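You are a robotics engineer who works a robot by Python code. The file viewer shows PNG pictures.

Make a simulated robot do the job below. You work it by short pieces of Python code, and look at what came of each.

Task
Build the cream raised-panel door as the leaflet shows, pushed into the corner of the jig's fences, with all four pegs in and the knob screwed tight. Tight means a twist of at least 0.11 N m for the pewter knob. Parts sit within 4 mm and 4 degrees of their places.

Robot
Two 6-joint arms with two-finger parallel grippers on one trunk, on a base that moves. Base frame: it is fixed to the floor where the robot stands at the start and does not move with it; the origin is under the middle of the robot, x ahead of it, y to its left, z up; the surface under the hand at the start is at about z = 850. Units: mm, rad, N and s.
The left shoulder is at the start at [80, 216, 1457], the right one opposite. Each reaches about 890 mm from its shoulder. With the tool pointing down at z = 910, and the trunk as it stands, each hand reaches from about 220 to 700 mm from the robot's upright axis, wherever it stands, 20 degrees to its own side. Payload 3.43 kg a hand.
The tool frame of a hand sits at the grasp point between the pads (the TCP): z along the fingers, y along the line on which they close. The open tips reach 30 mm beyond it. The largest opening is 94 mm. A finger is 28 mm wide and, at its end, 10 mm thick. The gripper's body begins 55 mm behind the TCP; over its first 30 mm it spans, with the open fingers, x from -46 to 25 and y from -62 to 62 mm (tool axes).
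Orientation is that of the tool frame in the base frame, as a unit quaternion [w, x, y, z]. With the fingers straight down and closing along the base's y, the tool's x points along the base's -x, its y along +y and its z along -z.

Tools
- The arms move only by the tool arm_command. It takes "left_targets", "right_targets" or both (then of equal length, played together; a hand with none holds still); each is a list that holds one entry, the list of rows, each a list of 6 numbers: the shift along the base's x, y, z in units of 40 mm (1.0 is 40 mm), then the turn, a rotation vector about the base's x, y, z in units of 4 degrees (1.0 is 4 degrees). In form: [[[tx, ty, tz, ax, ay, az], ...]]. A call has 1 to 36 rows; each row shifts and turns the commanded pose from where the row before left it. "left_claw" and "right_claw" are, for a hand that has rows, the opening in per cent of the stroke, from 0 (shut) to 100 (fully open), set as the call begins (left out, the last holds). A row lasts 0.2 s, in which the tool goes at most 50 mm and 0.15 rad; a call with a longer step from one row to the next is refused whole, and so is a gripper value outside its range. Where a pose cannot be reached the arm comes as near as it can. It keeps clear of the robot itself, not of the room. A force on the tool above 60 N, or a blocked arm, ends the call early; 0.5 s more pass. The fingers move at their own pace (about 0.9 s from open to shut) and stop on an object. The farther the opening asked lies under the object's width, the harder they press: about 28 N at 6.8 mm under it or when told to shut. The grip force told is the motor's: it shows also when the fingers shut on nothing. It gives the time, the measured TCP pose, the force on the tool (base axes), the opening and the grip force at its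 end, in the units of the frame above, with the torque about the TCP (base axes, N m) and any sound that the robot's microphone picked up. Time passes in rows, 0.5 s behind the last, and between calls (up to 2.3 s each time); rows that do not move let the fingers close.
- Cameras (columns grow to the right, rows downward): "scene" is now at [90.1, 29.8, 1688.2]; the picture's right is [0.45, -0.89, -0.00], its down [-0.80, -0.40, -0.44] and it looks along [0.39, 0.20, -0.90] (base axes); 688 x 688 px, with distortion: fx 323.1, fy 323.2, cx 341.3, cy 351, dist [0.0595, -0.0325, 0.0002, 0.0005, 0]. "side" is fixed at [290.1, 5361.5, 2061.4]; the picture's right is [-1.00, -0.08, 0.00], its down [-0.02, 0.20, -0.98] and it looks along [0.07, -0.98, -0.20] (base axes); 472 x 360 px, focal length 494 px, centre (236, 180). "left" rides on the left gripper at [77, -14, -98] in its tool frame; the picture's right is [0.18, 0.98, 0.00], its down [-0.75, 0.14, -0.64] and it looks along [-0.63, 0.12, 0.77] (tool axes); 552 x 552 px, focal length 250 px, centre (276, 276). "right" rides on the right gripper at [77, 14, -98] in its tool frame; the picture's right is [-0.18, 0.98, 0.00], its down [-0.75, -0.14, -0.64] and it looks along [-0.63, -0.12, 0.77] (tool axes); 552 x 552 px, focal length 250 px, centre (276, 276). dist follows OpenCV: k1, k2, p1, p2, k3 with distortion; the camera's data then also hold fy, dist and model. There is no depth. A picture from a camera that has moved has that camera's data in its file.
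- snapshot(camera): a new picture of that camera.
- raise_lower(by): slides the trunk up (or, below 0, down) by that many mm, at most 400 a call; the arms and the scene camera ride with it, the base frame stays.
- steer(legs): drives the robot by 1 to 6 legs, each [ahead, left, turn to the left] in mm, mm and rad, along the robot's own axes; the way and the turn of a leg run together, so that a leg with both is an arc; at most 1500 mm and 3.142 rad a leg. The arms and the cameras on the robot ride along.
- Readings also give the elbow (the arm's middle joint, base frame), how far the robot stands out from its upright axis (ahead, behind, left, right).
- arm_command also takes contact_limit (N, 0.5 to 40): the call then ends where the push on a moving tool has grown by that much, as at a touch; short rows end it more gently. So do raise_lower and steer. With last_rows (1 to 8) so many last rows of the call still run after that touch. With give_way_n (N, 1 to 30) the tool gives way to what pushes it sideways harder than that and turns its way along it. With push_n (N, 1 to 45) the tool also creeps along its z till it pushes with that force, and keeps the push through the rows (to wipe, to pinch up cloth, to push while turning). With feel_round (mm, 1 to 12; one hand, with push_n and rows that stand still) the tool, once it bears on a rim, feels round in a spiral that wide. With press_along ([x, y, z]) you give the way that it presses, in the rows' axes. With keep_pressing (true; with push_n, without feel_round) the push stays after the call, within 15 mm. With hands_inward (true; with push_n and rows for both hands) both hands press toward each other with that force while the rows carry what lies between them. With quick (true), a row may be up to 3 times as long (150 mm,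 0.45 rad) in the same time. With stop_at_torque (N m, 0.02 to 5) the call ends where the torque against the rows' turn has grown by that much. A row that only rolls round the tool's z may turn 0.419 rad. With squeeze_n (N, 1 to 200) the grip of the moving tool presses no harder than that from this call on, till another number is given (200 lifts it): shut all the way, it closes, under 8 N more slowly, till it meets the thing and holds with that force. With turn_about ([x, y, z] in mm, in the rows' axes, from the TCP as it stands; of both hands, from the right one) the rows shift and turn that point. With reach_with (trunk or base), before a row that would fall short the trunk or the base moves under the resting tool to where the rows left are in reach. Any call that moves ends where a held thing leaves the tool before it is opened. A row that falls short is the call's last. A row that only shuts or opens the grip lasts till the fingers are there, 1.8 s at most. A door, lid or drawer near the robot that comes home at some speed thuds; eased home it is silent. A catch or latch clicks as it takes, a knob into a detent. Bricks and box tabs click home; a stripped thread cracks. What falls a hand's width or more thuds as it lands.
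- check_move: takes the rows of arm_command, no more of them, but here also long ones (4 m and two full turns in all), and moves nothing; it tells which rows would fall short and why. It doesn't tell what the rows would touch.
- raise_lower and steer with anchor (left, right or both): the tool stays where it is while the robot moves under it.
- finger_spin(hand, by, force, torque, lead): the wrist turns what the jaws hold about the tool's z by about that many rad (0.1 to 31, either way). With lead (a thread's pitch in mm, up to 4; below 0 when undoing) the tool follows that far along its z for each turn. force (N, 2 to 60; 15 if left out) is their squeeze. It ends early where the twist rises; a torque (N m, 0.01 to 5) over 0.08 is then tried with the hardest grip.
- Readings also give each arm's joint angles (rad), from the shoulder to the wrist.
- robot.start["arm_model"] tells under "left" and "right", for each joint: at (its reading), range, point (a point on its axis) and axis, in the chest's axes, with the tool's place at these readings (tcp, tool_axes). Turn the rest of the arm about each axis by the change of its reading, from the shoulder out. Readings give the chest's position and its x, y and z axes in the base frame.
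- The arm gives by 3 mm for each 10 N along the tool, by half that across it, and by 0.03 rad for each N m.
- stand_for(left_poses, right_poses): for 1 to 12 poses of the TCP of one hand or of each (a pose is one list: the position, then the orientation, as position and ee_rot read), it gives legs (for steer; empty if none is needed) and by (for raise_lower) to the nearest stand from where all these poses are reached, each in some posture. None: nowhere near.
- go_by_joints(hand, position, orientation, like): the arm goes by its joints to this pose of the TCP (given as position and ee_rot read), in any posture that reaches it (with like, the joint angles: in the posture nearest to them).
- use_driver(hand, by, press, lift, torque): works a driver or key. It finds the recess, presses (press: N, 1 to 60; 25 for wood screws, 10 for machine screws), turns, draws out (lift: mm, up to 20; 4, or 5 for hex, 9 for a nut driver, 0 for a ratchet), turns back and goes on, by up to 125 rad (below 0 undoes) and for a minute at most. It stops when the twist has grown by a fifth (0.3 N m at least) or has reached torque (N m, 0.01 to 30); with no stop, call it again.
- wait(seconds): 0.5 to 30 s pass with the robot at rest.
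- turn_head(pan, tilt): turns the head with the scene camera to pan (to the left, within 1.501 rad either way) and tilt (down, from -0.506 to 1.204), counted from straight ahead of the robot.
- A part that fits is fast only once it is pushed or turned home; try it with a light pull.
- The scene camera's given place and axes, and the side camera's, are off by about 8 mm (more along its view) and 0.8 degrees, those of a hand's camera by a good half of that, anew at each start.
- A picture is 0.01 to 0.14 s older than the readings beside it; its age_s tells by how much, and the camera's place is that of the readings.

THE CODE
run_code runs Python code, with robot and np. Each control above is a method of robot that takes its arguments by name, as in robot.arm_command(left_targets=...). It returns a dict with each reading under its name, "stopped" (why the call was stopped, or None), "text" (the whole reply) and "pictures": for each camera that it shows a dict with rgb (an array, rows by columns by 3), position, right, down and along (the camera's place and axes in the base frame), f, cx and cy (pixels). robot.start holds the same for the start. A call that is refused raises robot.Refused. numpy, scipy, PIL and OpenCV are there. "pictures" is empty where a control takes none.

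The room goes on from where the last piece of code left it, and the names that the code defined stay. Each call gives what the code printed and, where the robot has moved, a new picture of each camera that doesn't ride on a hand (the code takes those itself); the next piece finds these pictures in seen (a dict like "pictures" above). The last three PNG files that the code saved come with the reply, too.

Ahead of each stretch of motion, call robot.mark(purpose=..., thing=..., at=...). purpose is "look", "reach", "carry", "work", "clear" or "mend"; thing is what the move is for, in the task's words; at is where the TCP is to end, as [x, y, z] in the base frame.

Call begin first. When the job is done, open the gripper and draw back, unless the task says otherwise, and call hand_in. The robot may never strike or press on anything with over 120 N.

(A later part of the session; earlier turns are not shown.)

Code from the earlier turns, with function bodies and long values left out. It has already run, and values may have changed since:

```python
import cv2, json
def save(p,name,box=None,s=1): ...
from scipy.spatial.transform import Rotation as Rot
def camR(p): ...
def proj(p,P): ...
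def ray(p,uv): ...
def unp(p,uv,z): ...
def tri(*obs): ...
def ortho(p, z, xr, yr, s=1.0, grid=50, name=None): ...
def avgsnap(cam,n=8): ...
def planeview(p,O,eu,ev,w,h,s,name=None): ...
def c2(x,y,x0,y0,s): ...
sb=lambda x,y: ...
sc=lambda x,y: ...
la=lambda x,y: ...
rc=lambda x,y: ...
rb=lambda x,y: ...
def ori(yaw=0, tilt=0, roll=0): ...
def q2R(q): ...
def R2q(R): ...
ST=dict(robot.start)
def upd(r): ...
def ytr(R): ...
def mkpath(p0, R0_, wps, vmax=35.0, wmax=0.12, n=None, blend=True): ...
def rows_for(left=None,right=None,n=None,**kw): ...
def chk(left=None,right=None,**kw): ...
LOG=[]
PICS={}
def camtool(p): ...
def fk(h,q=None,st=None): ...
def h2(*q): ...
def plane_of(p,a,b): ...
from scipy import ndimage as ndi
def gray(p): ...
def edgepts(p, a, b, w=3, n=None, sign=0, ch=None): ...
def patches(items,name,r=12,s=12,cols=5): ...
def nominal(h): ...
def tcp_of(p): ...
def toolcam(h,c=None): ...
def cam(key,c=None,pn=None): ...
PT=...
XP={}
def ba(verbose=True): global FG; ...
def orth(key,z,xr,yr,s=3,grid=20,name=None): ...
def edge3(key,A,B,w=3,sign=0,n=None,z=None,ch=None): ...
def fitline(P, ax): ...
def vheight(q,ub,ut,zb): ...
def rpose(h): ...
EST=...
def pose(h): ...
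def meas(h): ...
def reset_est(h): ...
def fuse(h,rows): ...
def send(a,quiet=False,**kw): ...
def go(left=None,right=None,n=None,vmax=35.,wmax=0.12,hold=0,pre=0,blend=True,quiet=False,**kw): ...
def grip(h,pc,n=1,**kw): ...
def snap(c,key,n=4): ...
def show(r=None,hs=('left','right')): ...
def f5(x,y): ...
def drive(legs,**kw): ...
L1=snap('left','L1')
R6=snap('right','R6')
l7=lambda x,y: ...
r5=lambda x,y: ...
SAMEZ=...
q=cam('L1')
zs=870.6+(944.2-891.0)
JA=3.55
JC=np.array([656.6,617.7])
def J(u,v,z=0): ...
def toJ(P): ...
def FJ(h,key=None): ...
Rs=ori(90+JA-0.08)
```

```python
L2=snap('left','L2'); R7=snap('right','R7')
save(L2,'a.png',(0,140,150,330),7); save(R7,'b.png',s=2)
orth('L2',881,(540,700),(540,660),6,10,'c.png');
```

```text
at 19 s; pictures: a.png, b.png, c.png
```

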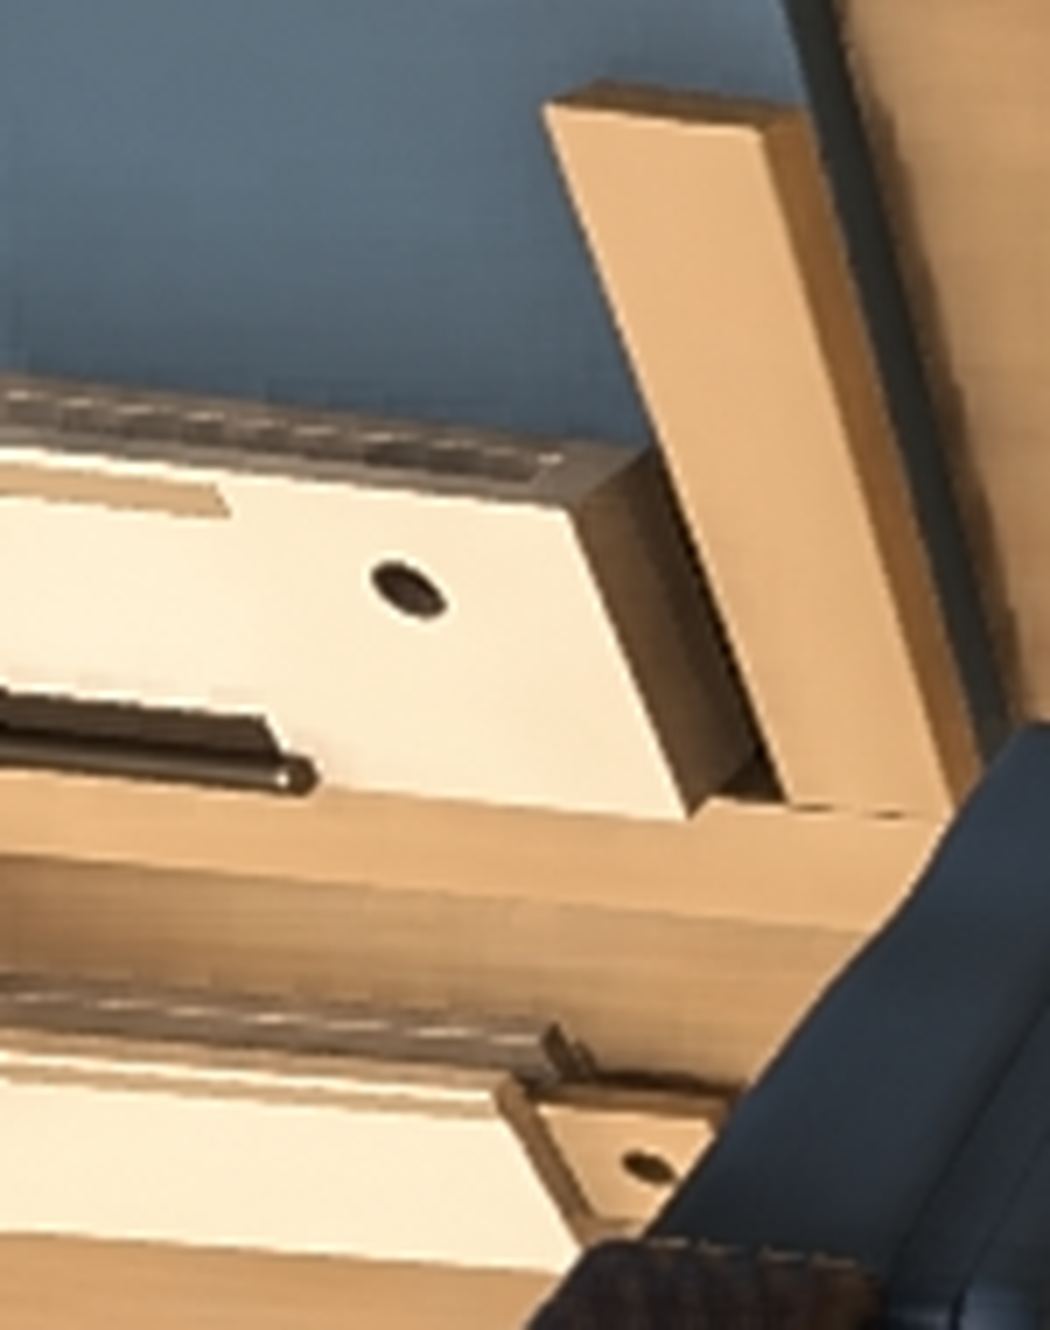

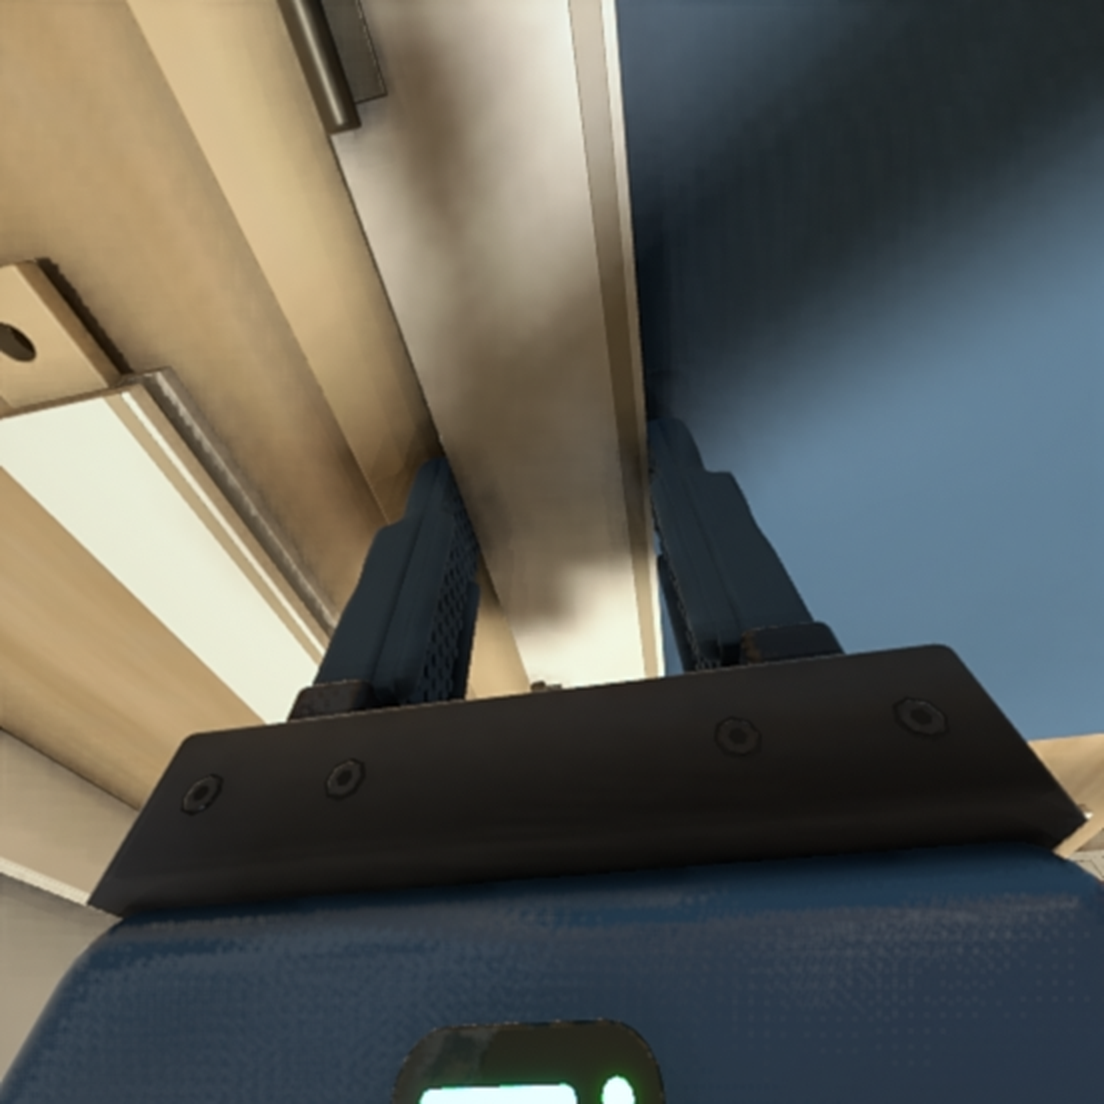

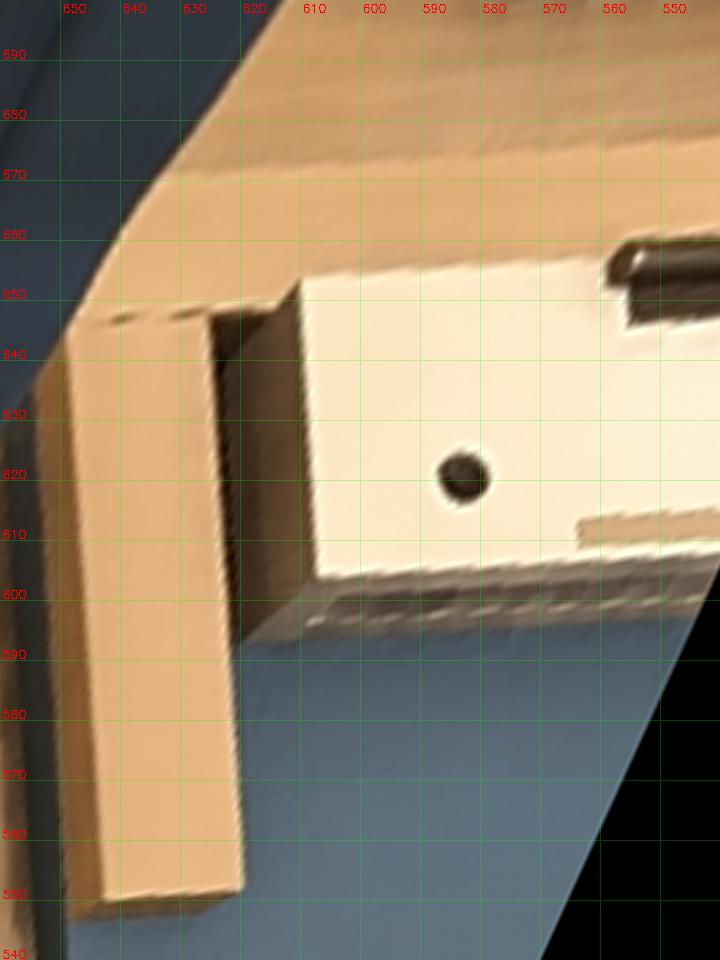

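```python
robot.mark(purpose='work',thing='hinge stile',at=J(-25,-179,903).tolist())
p=pose('right')[0]
r=go(right=[(J(-24,-178,p[2]-0.3),Rs)],vmax=2.5,contact_limit=10,hold=2)
print(toJ(pose('right')[0]),FJ('right'),FJ('right','mean'))
L3=snap('left','L3'); save(L3,'a.png',(0,140,150,330),7)
```

```text
t 20.7 stopped: None {'left_mean force': [0.2, 0.29, -0.72], 'right_mean force': [-5.35, -5.65, 1.85]}
  right [642.66 437.1  903.36] read [642.1, 436.4, 903.7] ytr [93.45, -0.05, 0.15] F [-5.3, -6.6, 2.4] T [0.03, 0.05, -0.08] w 49.5 ff 28.2 chestz 1456.1
[ -25.09 -179.39  903.36] [-5.7  -6.26  2.4 ] [-5.69 -5.31  1.85]
at 21 s; pictures: scene, side, a.png
```

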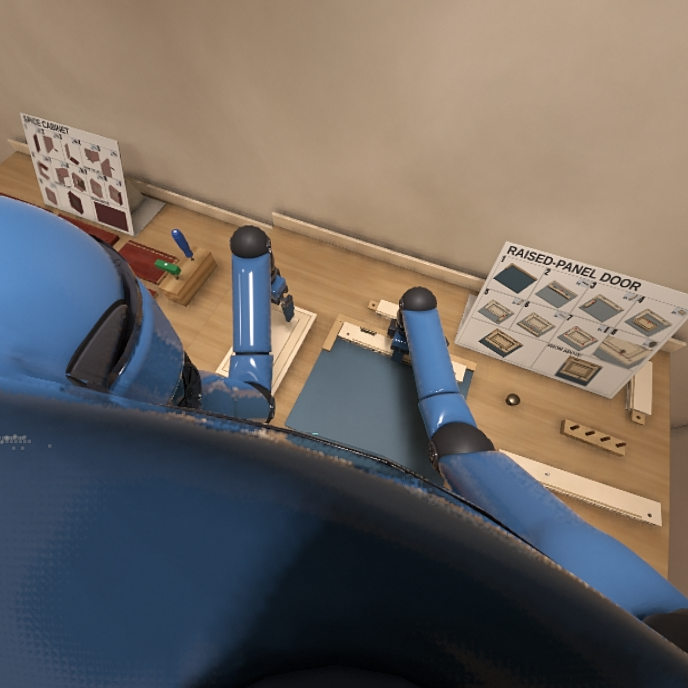

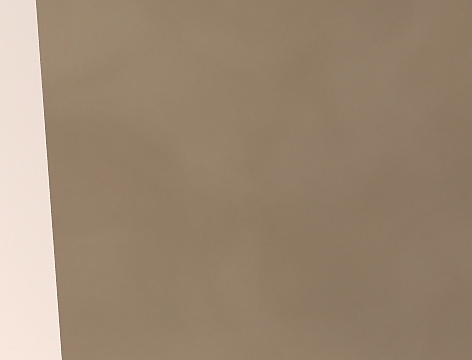

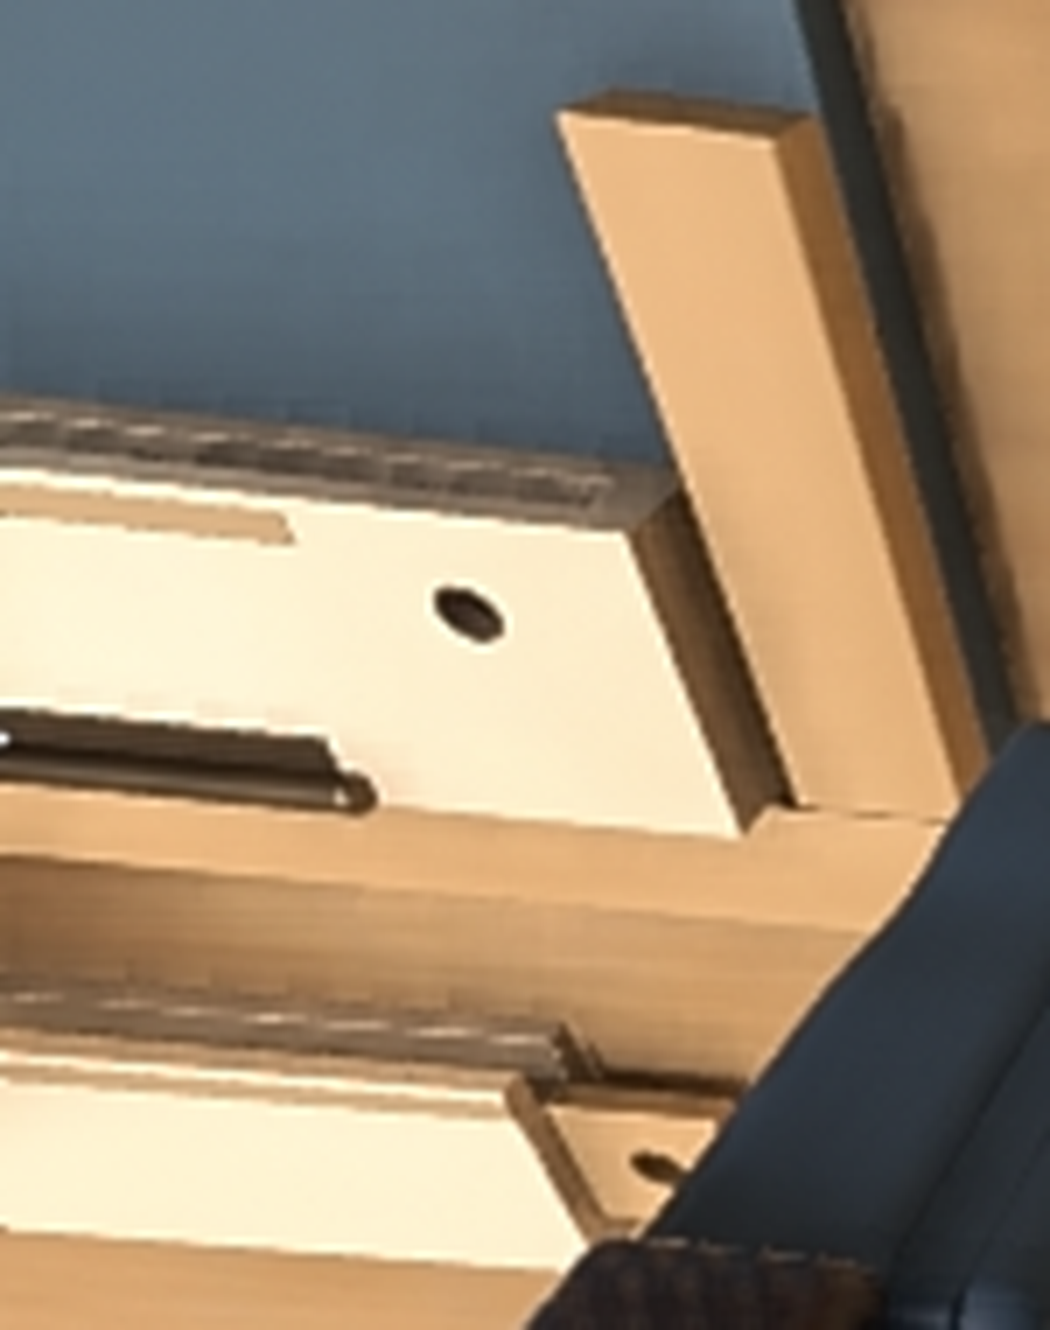

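```python
q=cam('L3')
for zm in (861,862.5):
    a=unp(q,edgepts(L3,l7(635,550),l7(733,815),2),zm+20); b=unp(q,edgepts(L3,l7(570,150),l7(785,780),2),zm+10)
    c=unp(q,edgepts(L3,l7(400,808),l7(720,836),2),zm+20)
    print(zm,toJ(a)[:,1].mean(),toJ(b)[:,1].mean(),toJ(b)[:,1],toJ(c)[:,0].mean(),toJ(unp(q,l7(797,808),zm+10)),toJ(unp(q,l7(468,614),zm+20)))
print(ST['left_position'],pose('left')[0],L1['position'],L2['position'],L3['position'])
```

```text
861 -1.4158956760654906 1.6156421551499067 [1.55 1.55 1.57 1.56 1.63 1.58 1.63 1.6  1.64 1.69 1.64 1.74] 0.11363089618140046 [  0.97   1.35 871.  ] [-34.82 -26.94 881.  ]
862.5 -0.293904503166054 2.6664583864052855 [2.6  2.6  2.62 2.61 2.68 2.63 2.68 2.65 2.69 2.74 2.69 2.79] -1.1352975227611792 [ -0.23   2.4  872.5 ] [-35.83 -25.64 882.5 ]
[553.1, 778.2, 999.8] [553.24 780.54 997.16] [ 476.5  765.1 1094.9] [ 477.3  764.3 1095.6] [ 477.9  763.4 1096.9]
at 21 s; pictures: none, as the robot has not moved
```

```python
def rel(h,du=0,dv=0,dz=0,dyaw=0,n=2,hold=2,**kw):
    d=J(du,dv,dz)-J(0,0,0); row=np.r_[d/40/n,0,0,dyaw/4/n].tolist()
    r=send({h+'_targets':[[row]*n+[[0.]*6]*hold]},quiet=True,**kw); rep(h,r); return r
def rep(h,r=None):
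    p,R=pose(h); print(h,'stop:',(r or {}).get('stopped'),'J',toJ(p),'meas',toJ(meas(h)[0]),'ytr',ytr(R),'F',FJ(h),'mean',FJ(h,'mean') if r and h+'_mean force' in r else '','T',ST[h+'_ft_torque'],'w',ST[h+'_grip_width'],[ (k,v) for k,v in (r or {}).items() if 'sound' in k or 'hear' in k])
r=rel('right',0,4.5,0.3,n=3,contact_limit=10)
reset_est('left'); L3=snap('left','L3'); q=cam('L3')
a=unp(q,edgepts(L3,l7(660,555),l7(755,815),3.5),881.5); b=unp(q,edgepts(L3,l7(570,150),l7(680,450),3),871.5); print(toJ(a)[:,1].mean(),toJ(b)[:,1].mean())
save(L3,'a.png',(0,140,150,330),7)
```

```text
right stop: None J [ -25.71 -175.87  903.9 ] meas [ -26.56 -177.21  904.23] ytr [93.51 -0.2   0.38] F [-2.49 -7.76 -2.1 ] mean [-3.88 -7.49 -2.32] T [-0.02, 0.15, -0.02] w 49.5 []
0.7106681729849552 -0.24664535140916255
at 22 s; pictures: scene, side, a.png
```

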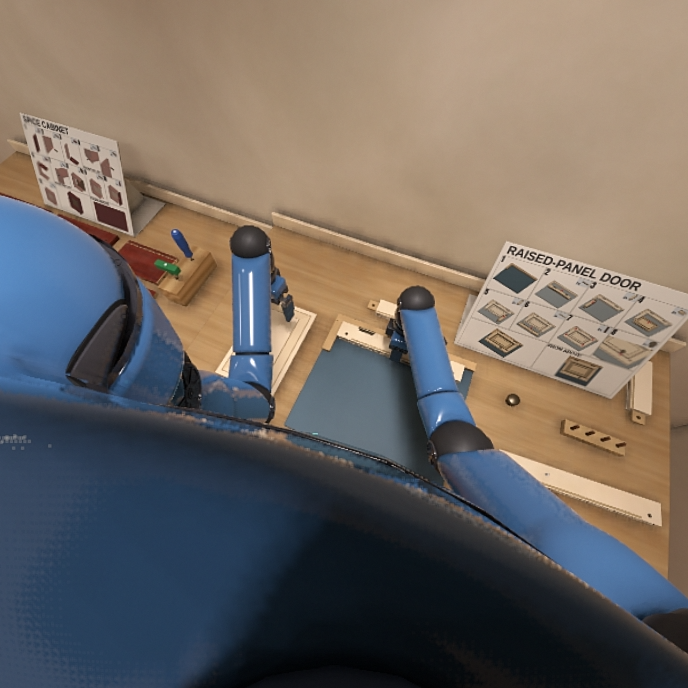

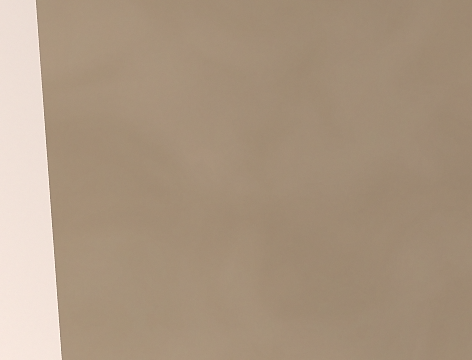

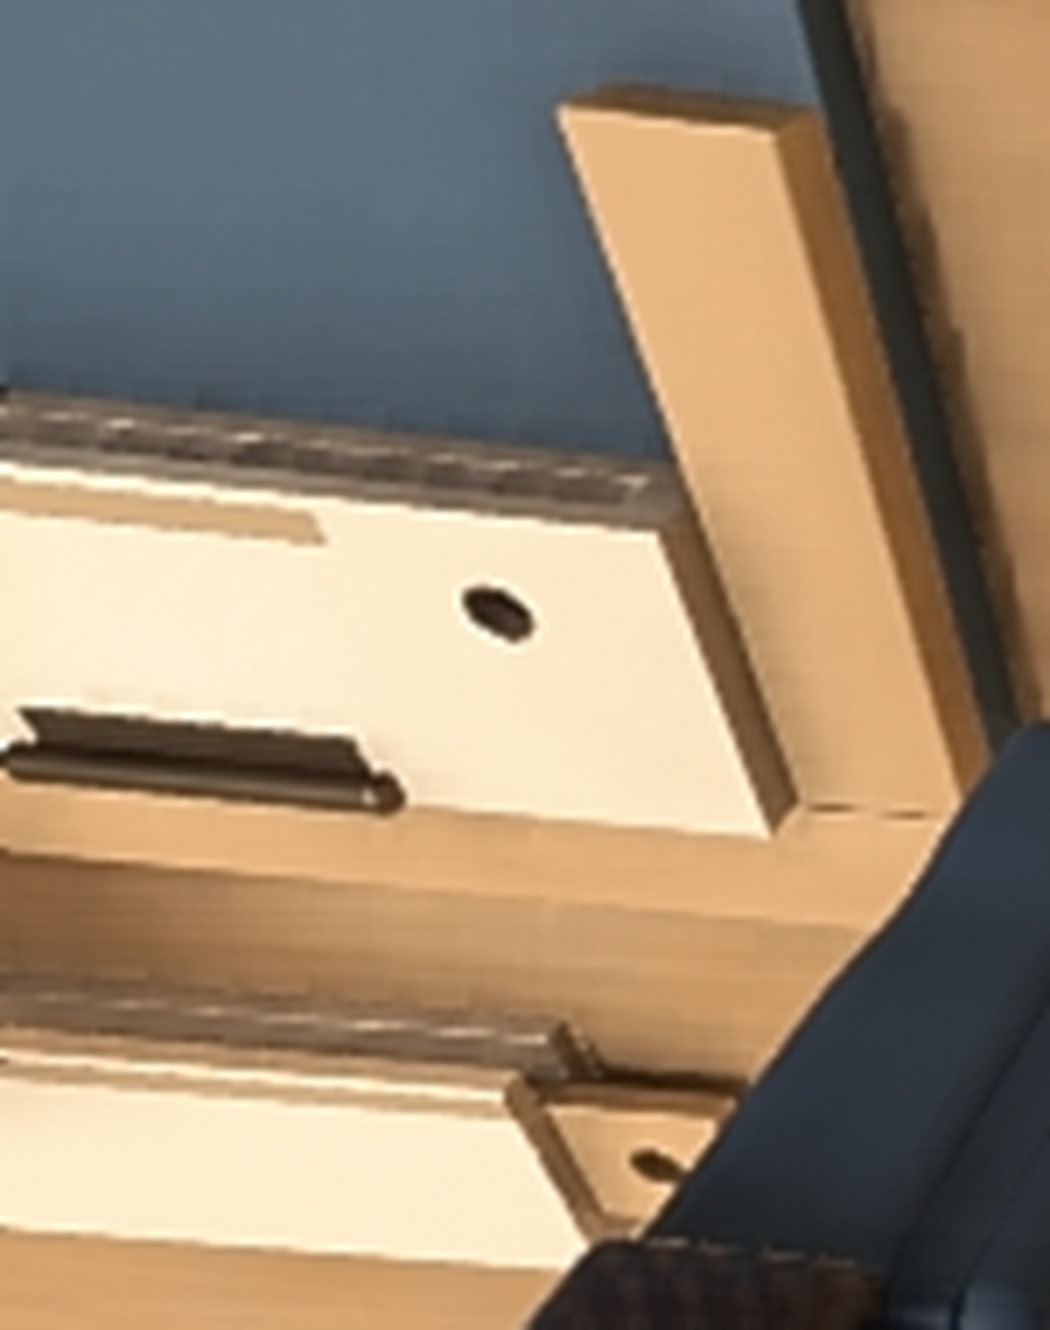

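```python
r5b=lambda x,y:c2(x,y,0,70,5)
q=cam('R6')
o=unp(q,edgepts(R6,r5(40,505),r5(680,1252),2),870.3); print('outer',fitline(o,0))
i=unp(q,edgepts(R6,r5(372,415),r5(850,1135),1.0,sign=0),870.3); print('inner?',fitline(i,0))
print('corners',unp(q,[r5(15,476),r5(376,391),r5(700,1279)],870.3))
print('tenon',unp(q,[r5(137,106),r5(325,385),r5(112,432),r5(0,288),r5(126,283)],863.5))
print(vheight(q,r5(452,357),r5(376,391),850.3))
orth('R6',870.3,(720,810),(350,580),6,10,'a.png'); orth('R6',863.5,(720,810),(350,450),10,10,'b.png')
orth('L3',881.8,(590,680),(520,640),8,10,'c.png');
```

```text
outer {'at': np.float64(461.2), 'val': np.float64(789.13), 'deg': np.float64(3.78), 'rms': np.float64(0.03)}
inner? {'at': np.float64(447.6), 'val': np.float64(740.43), 'deg': np.float64(4.95), 'rms': np.float64(0.58)}
corners [[793.05 394.87 870.3 ]
 [742.61 391.67 870.3 ]
 [782.55 554.42 870.3 ]]
tenon [[755.41 362.61 863.5 ]
 [753.46 391.12 863.5 ]
 [783.71 392.68 863.5 ]
 [784.6  376.46 863.5 ]
 [769.47 377.9  863.5 ]]
(array([744.87, 391.8 , 850.3 ]), np.float64(16.90000000000498), np.float64(0.5629533855321949))
at 22 s; pictures: a.png, b.png, c.png
```

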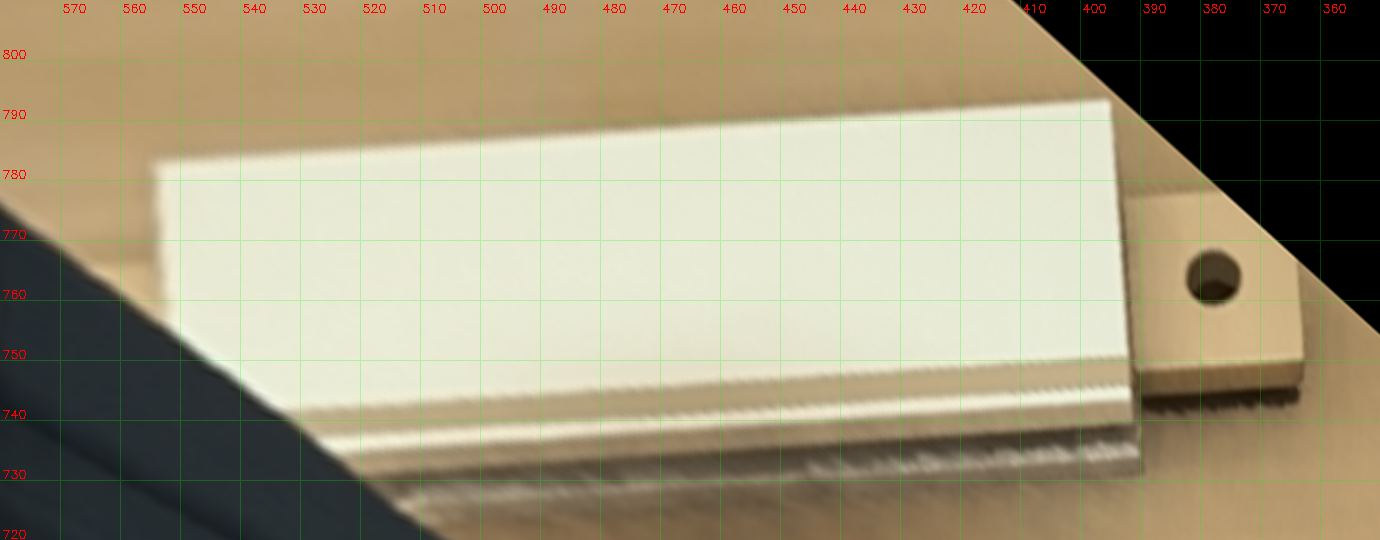

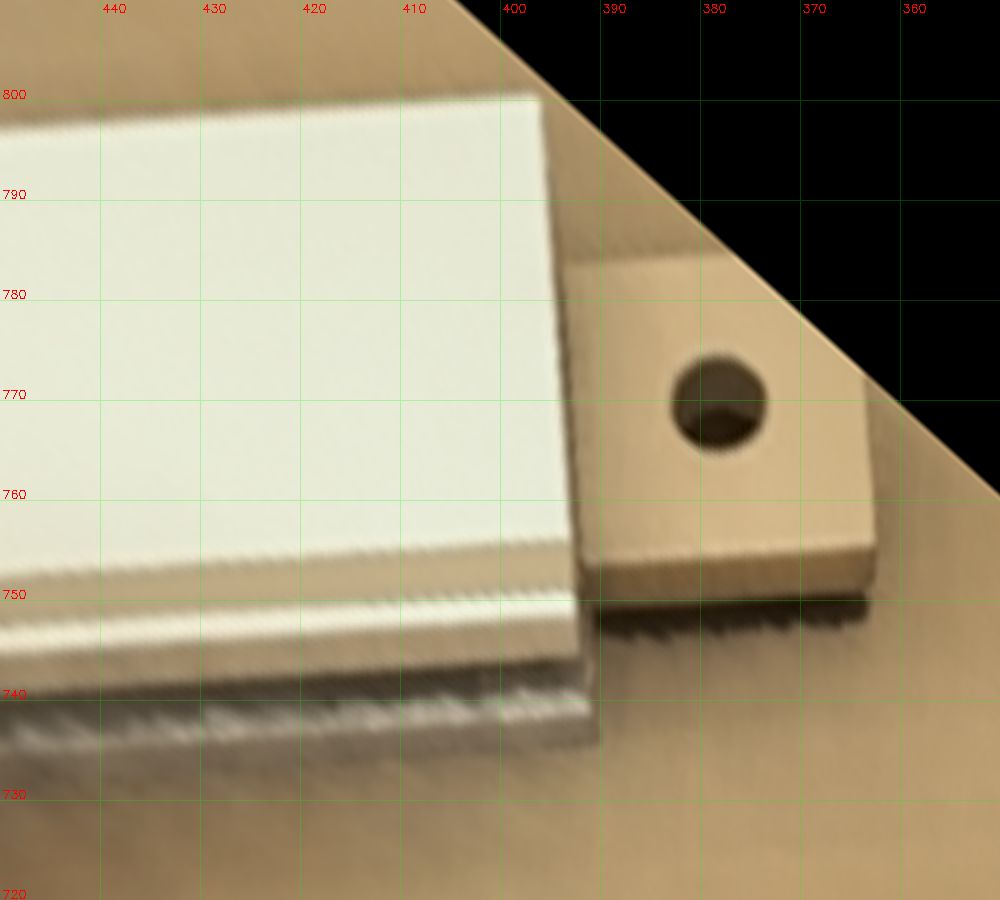

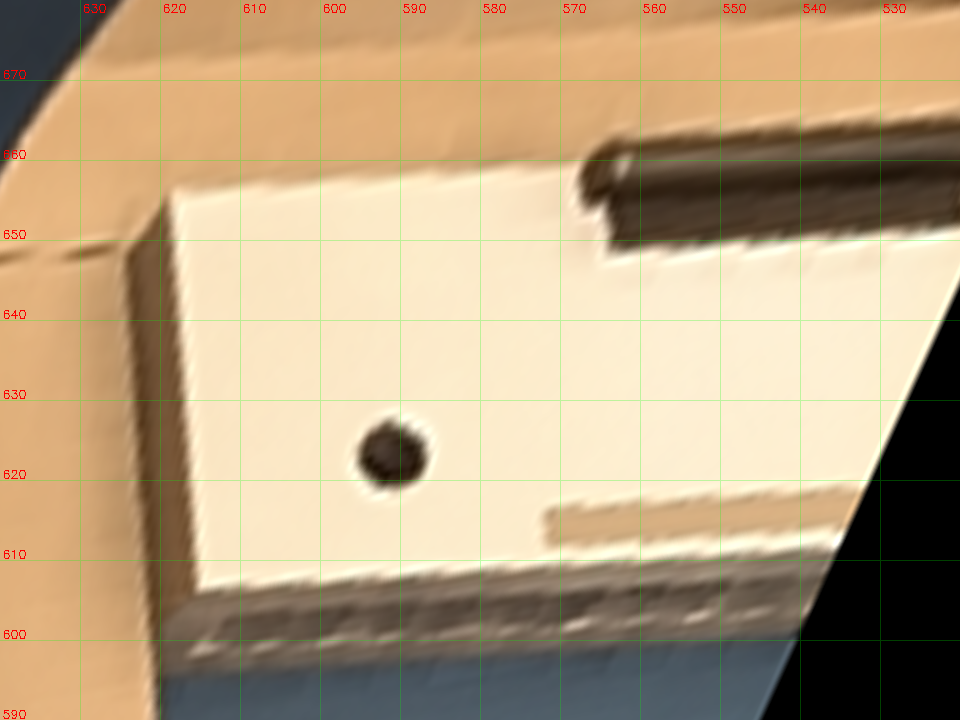

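```python
def send(a,quiet=False,**kw):
    r=upd(robot.arm_command(**a,**kw)); LOG.append(r['text'])
    for h in('left','right'):
        k=h+'_targets'
        if k not in a: EST[h][2]+=0.3; fuse(h,[]); continue
        if r['stopped'] or any(x in kw for x in('push_n','give_way_n')): reset_est(h)
        else: fuse(h,a[k][0])
    if not quiet: show(r,[k.split('_')[0] for k in a])
    return r
def armpts(h,tcp,R,chest=None,head=None):
    # planar model: shoulder, elbow, wrist
    chest=np.array(ST['chest position']) if chest is None else np.array(chest,float)
    S=chest+np.array([79.6,215.6*(1 if h=='left' else -1),0]); Wr=np.array(tcp,float)-205*R.apply([0,0,1]); d=Wr-S; D=np.linalg.norm(d)
    a,b=364.3,319.7; x=(a*a-b*b+D*D)/(2*D); y=np.sqrt(max(a*a-x*x,0)); e=d/D; n=np.array([0,0,-1.]); hz=np.r_[d[:2]/np.linalg.norm(d[:2]),0]
    n=hz*e[2]-np.array([0,0,1.])*np.linalg.norm(e[:2]); return S,S+x*e+y*n,Wr,np.array(tcp,float),D
def armgap(pl,Rl,pr,Rr,chest=None):
    A=armpts('left',pl,Rl,chest); B=armpts('right',pr,Rr,chest); f=np.linspace(0,1,25)[:,None]
    sa=np.vstack([A[i]+f*(A[i+1]-A[i]) for i in range(3)]); sb_=np.vstack([B[i]+f*(B[i+1]-B[i]) for i in range(3)])
    return np.linalg.norm(sa[:,None]-sb_[None],axis=2).min(),A[4],B[4]
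def sim(a):
    out={}
    for h in('left','right'):
        p,R=pose(h); L=[(p,R)]
        for r in a.get(h+'_targets',[[[0]*6]*len(list(a.values())[0][0])])[0]:
            p=p+np.array(r[:3])*40; R=Rot.from_rotvec(np.radians(np.array(r[3:])*4))*R; L.append((p,R))
        out[h]=L
    return out
def gaps(a): s=sim(a); return np.array([armgap(*l,*r)[0] for l,r in zip(s['left'],s['right'])]).round()
robot.mark(purpose='clear',thing='hinge stile',at=[440,270,950])
pr=pose('right')[0]
r=grip('right',75)
rep('right',r)
pr,Rr=pose('right')
WR=[(pr+[-2,-2,35],Rr),((560,340,955),ori(55)),((440,270,950),ori(4))]
WL=[((620,690,985),ori(-25)),((715,560,960),ori(-65)),((745,500,940),ori(-86.2))]
a=rows_for(WL,WR); print(len(a['left_targets'][0]),gaps(a)); print(robot.check_move(**a)['text'])
```

```text
t 23.6 stopped: None {'left_mean force': [0.3, -0.02, -0.15], 'right_mean force': [-0.78, -0.1, -0.67]}
  right [641.55 439.94 904.03] read [642.0, 439.0, 905.0] ytr [93.52, -0.26, 0.51] F [0.7, 0.3, -0.9] T [0.01, -0.02, -0.01] w 70.3 ff 0.1 chestz 1455.2
right stop: None J [ -26.03 -176.49  904.03] meas [ -26.56 -177.51  904.23] ytr [93.52 -0.26  0.51] F [ 0.72  0.26 -0.9 ] mean [-0.78 -0.05 -0.67] T [0.01, -0.02, -0.01] w 70.3 []
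16 [347. 338. 322. 309. 300. 294. 290. 289. 286. 281. 276. 274. 273. 274. 277. 279. 281.]
every row is in reach
at 24 s; pictures: scene, side
```

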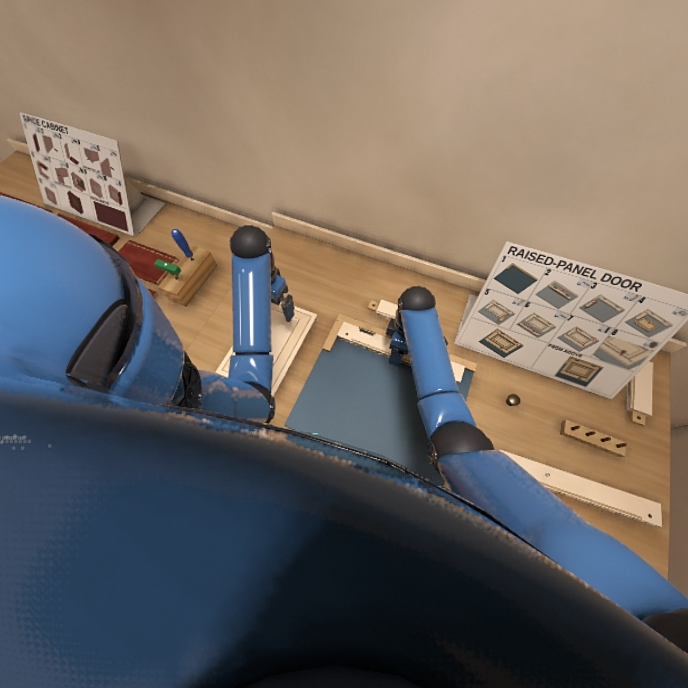

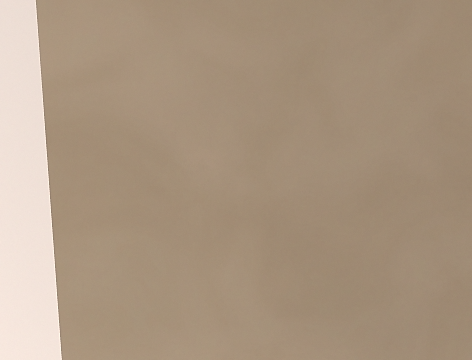

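```python
robot.mark(purpose='reach',thing='left rail',at=[763,473,885])
WL=[((625,690,985),ori(-25)),((725,555,960),ori(-65)),((761,485,935),ori(-86.2))]
r=go(WL,WR,left_claw=78)
L4=snap('left','L4'); R8=snap('right','R8'); S4=snap('scene','S4')
save(L4,'a.png',s=2); save(R8,'b.png',s=2); orth('L4',870.3,(690,830),(330,580),5,10,'c.png');
```

```text
(estimate reset; off by [0.87 4.06 0.87] )
t 27.3 stopped: None {}
  left [761.01 485.34 934.87] read [760.2, 486.0, 934.9] ytr [-86.23, 0.07, 0.15] F [-1.0, 0.4, -0.1] T [-0.03, 0.01, 0.02] w 72.9 ff 0.0 chestz 1456.3
  right [440.87 274.06 950.87] read [441.7, 273.8, 951.9] ytr [4.3, 0.64, -0.68] F [0.2, 0.1, -0.1] T [0.03, 0.0, 0.0] w 70.3 ff 0.1 chestz 1456.3
at 27 s; pictures: scene, side, a.png, b.png, c.png
```

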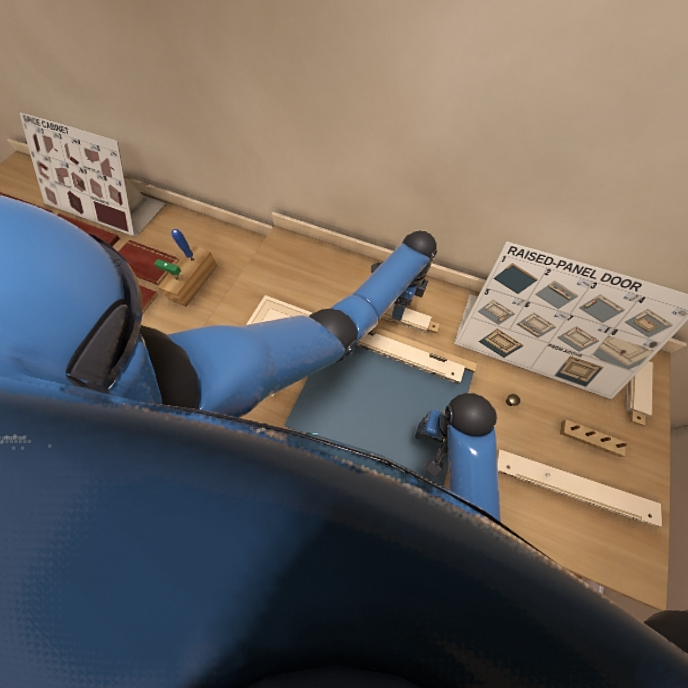

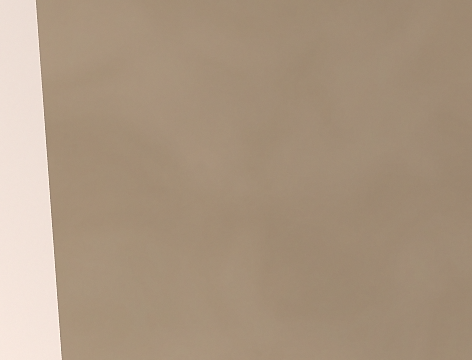

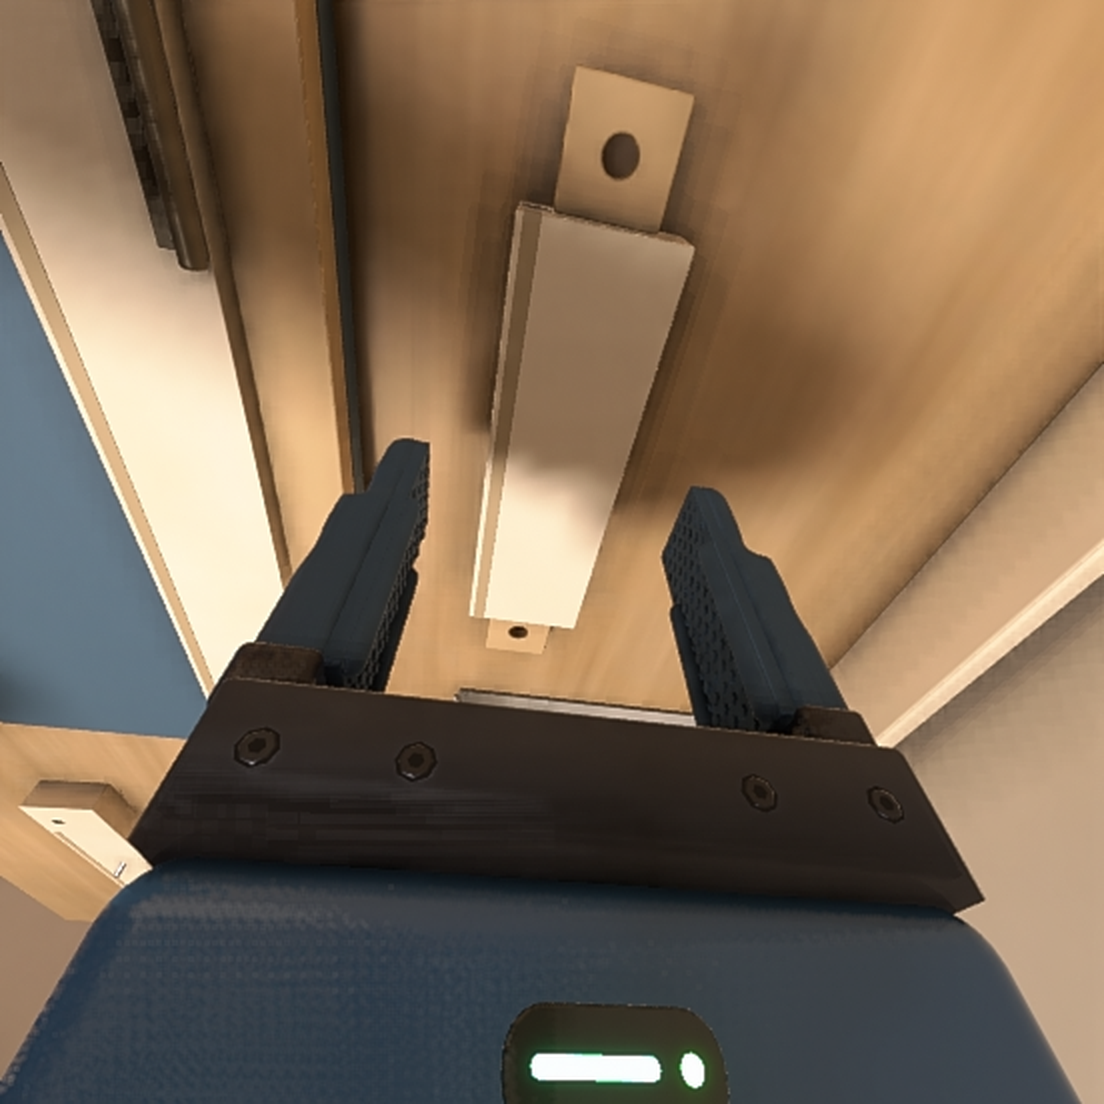

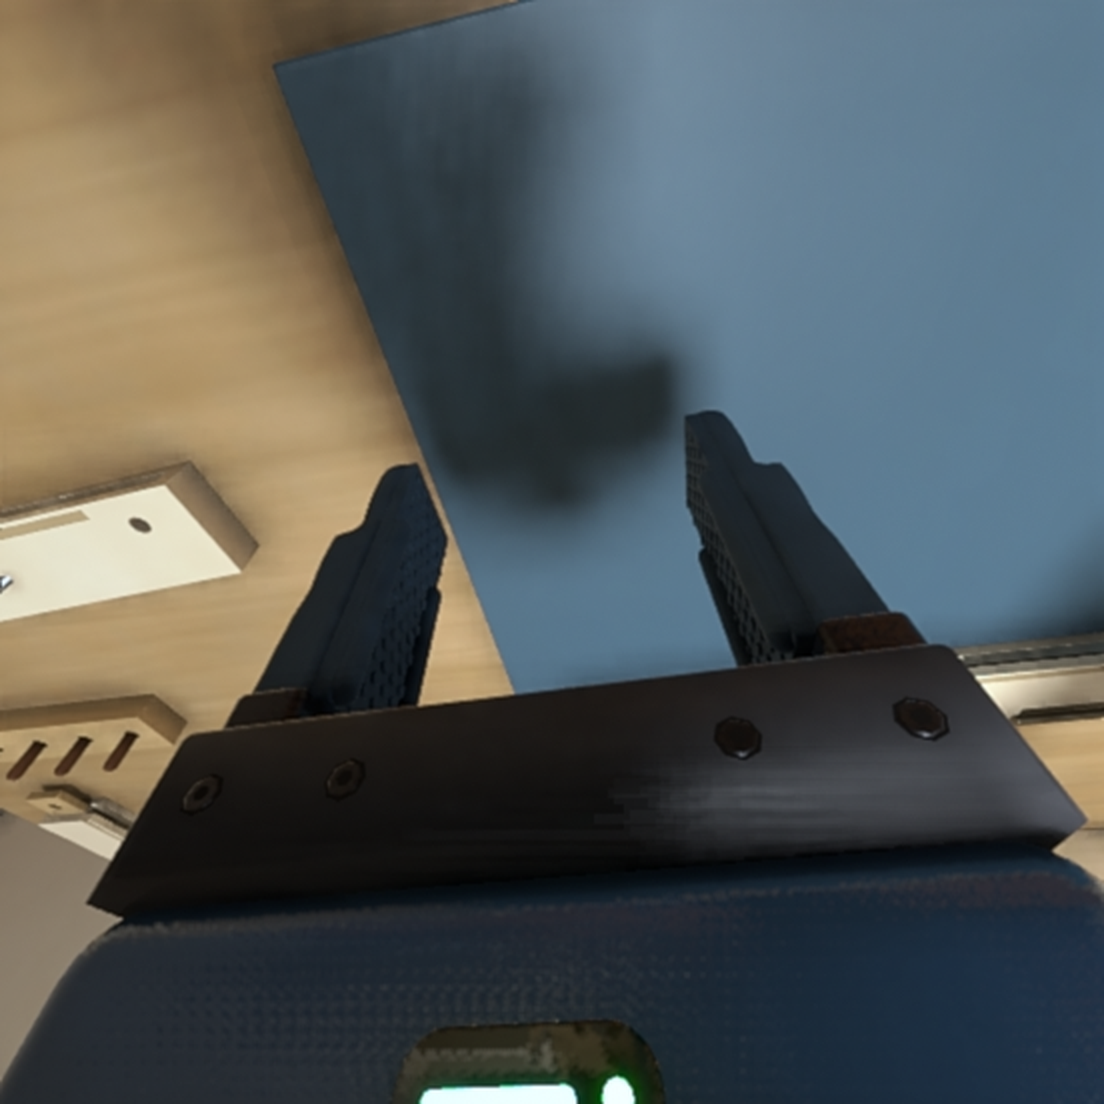

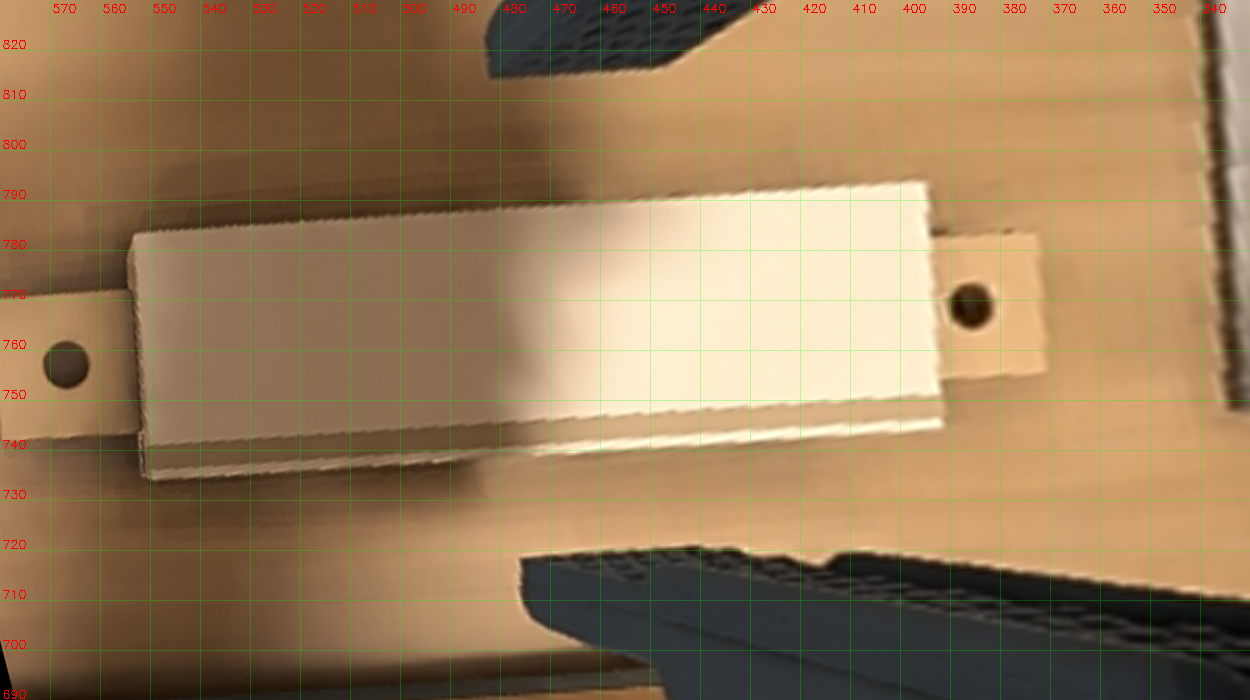

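```python
def blob(key,uv,r=8,dark=True,thr=0.5):
    G=gray(PICS[key]).sum(2); x0=int(uv[0])-r;y0=int(uv[1])-r; x0=max(x0,0);y0=max(y0,0)
    A=cv2.resize(G[y0:y0+2*r+1,x0:x0+2*r+1],None,fx=8,fy=8,interpolation=cv2.INTER_CUBIC)
    if not dark: A=-A
    cx,cy=int((uv[0]-x0)*8),int((uv[1]-y0)*8); bg=np.median(np.r_[A[0],A[-1],A[:,0],A[:,-1]]); lo=np.percentile(A[max(cy-8,0):cy+8,max(cx-8,0):cx+8],80)
    lab,_=ndi.label(A<lo+(bg-lo)*thr); m=ndi.binary_fill_holes(lab==lab[cy,cx]); yy,xx=np.nonzero(m)
    return (x0+(xx.mean()+.5)/8,y0+(yy.mean()+.5)/8)
PT['rAholeL']['L4']=blob('L4',(310.3,77.8),15); PT['rAholeR']['L4']=blob('L4',(259,316),7); PT['ksHoleL']['R8']=blob('R8',(70,262.5),9)
print(PT['rAholeL'],PT['rAholeR'],PT['ksHoleL'])
cand=[('L4',(347.3,123.5),'rAoutL'),('L4',(286.7,314.5),'rAoutR'),('R6',r5(15,476),'rAoutR'),('R8',(137,32.7),'matNR'),('L4',(214.3,221.3),'f1'),('L4',(214.5,263),'f2'),('L4',(346,243.5),'f3'),('L4',(331,277),'f4'),('R8',(93.5,361),'rackNLb'),('R8',proj(cam('R8'),XP['rackNL']),'rackNL'),('R8',(120.5,286),'ksFL'),('R1',(501,32.5),'ksFL'),('L4',(29,410.5),'ksHoleL'),('L4',(77.5,123.5),'hinge'),('R8',(83,242),'ksNL')]
patches(cand,'a.png')
```

```text
{'L1': (91.6, 306.6), 'S3': (373.9, 305.7), 'S0': (286.7, 235), 'L4': (np.float64(310.2108897657841), np.float64(78.22966522403259))} {'R6': (25.1, 126.7), 'S0': (337.8, 251.9), 'L4': (np.float64(259.12168743418744), np.float64(316.10040803790804))} {'R1': (434.6, 29.8), 'S0': (382.0, 357.6666666666667), 'R8': (np.float64(70.10268903868699), np.float64(262.5962045720985))}
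at 27 s; pictures: a.png
```

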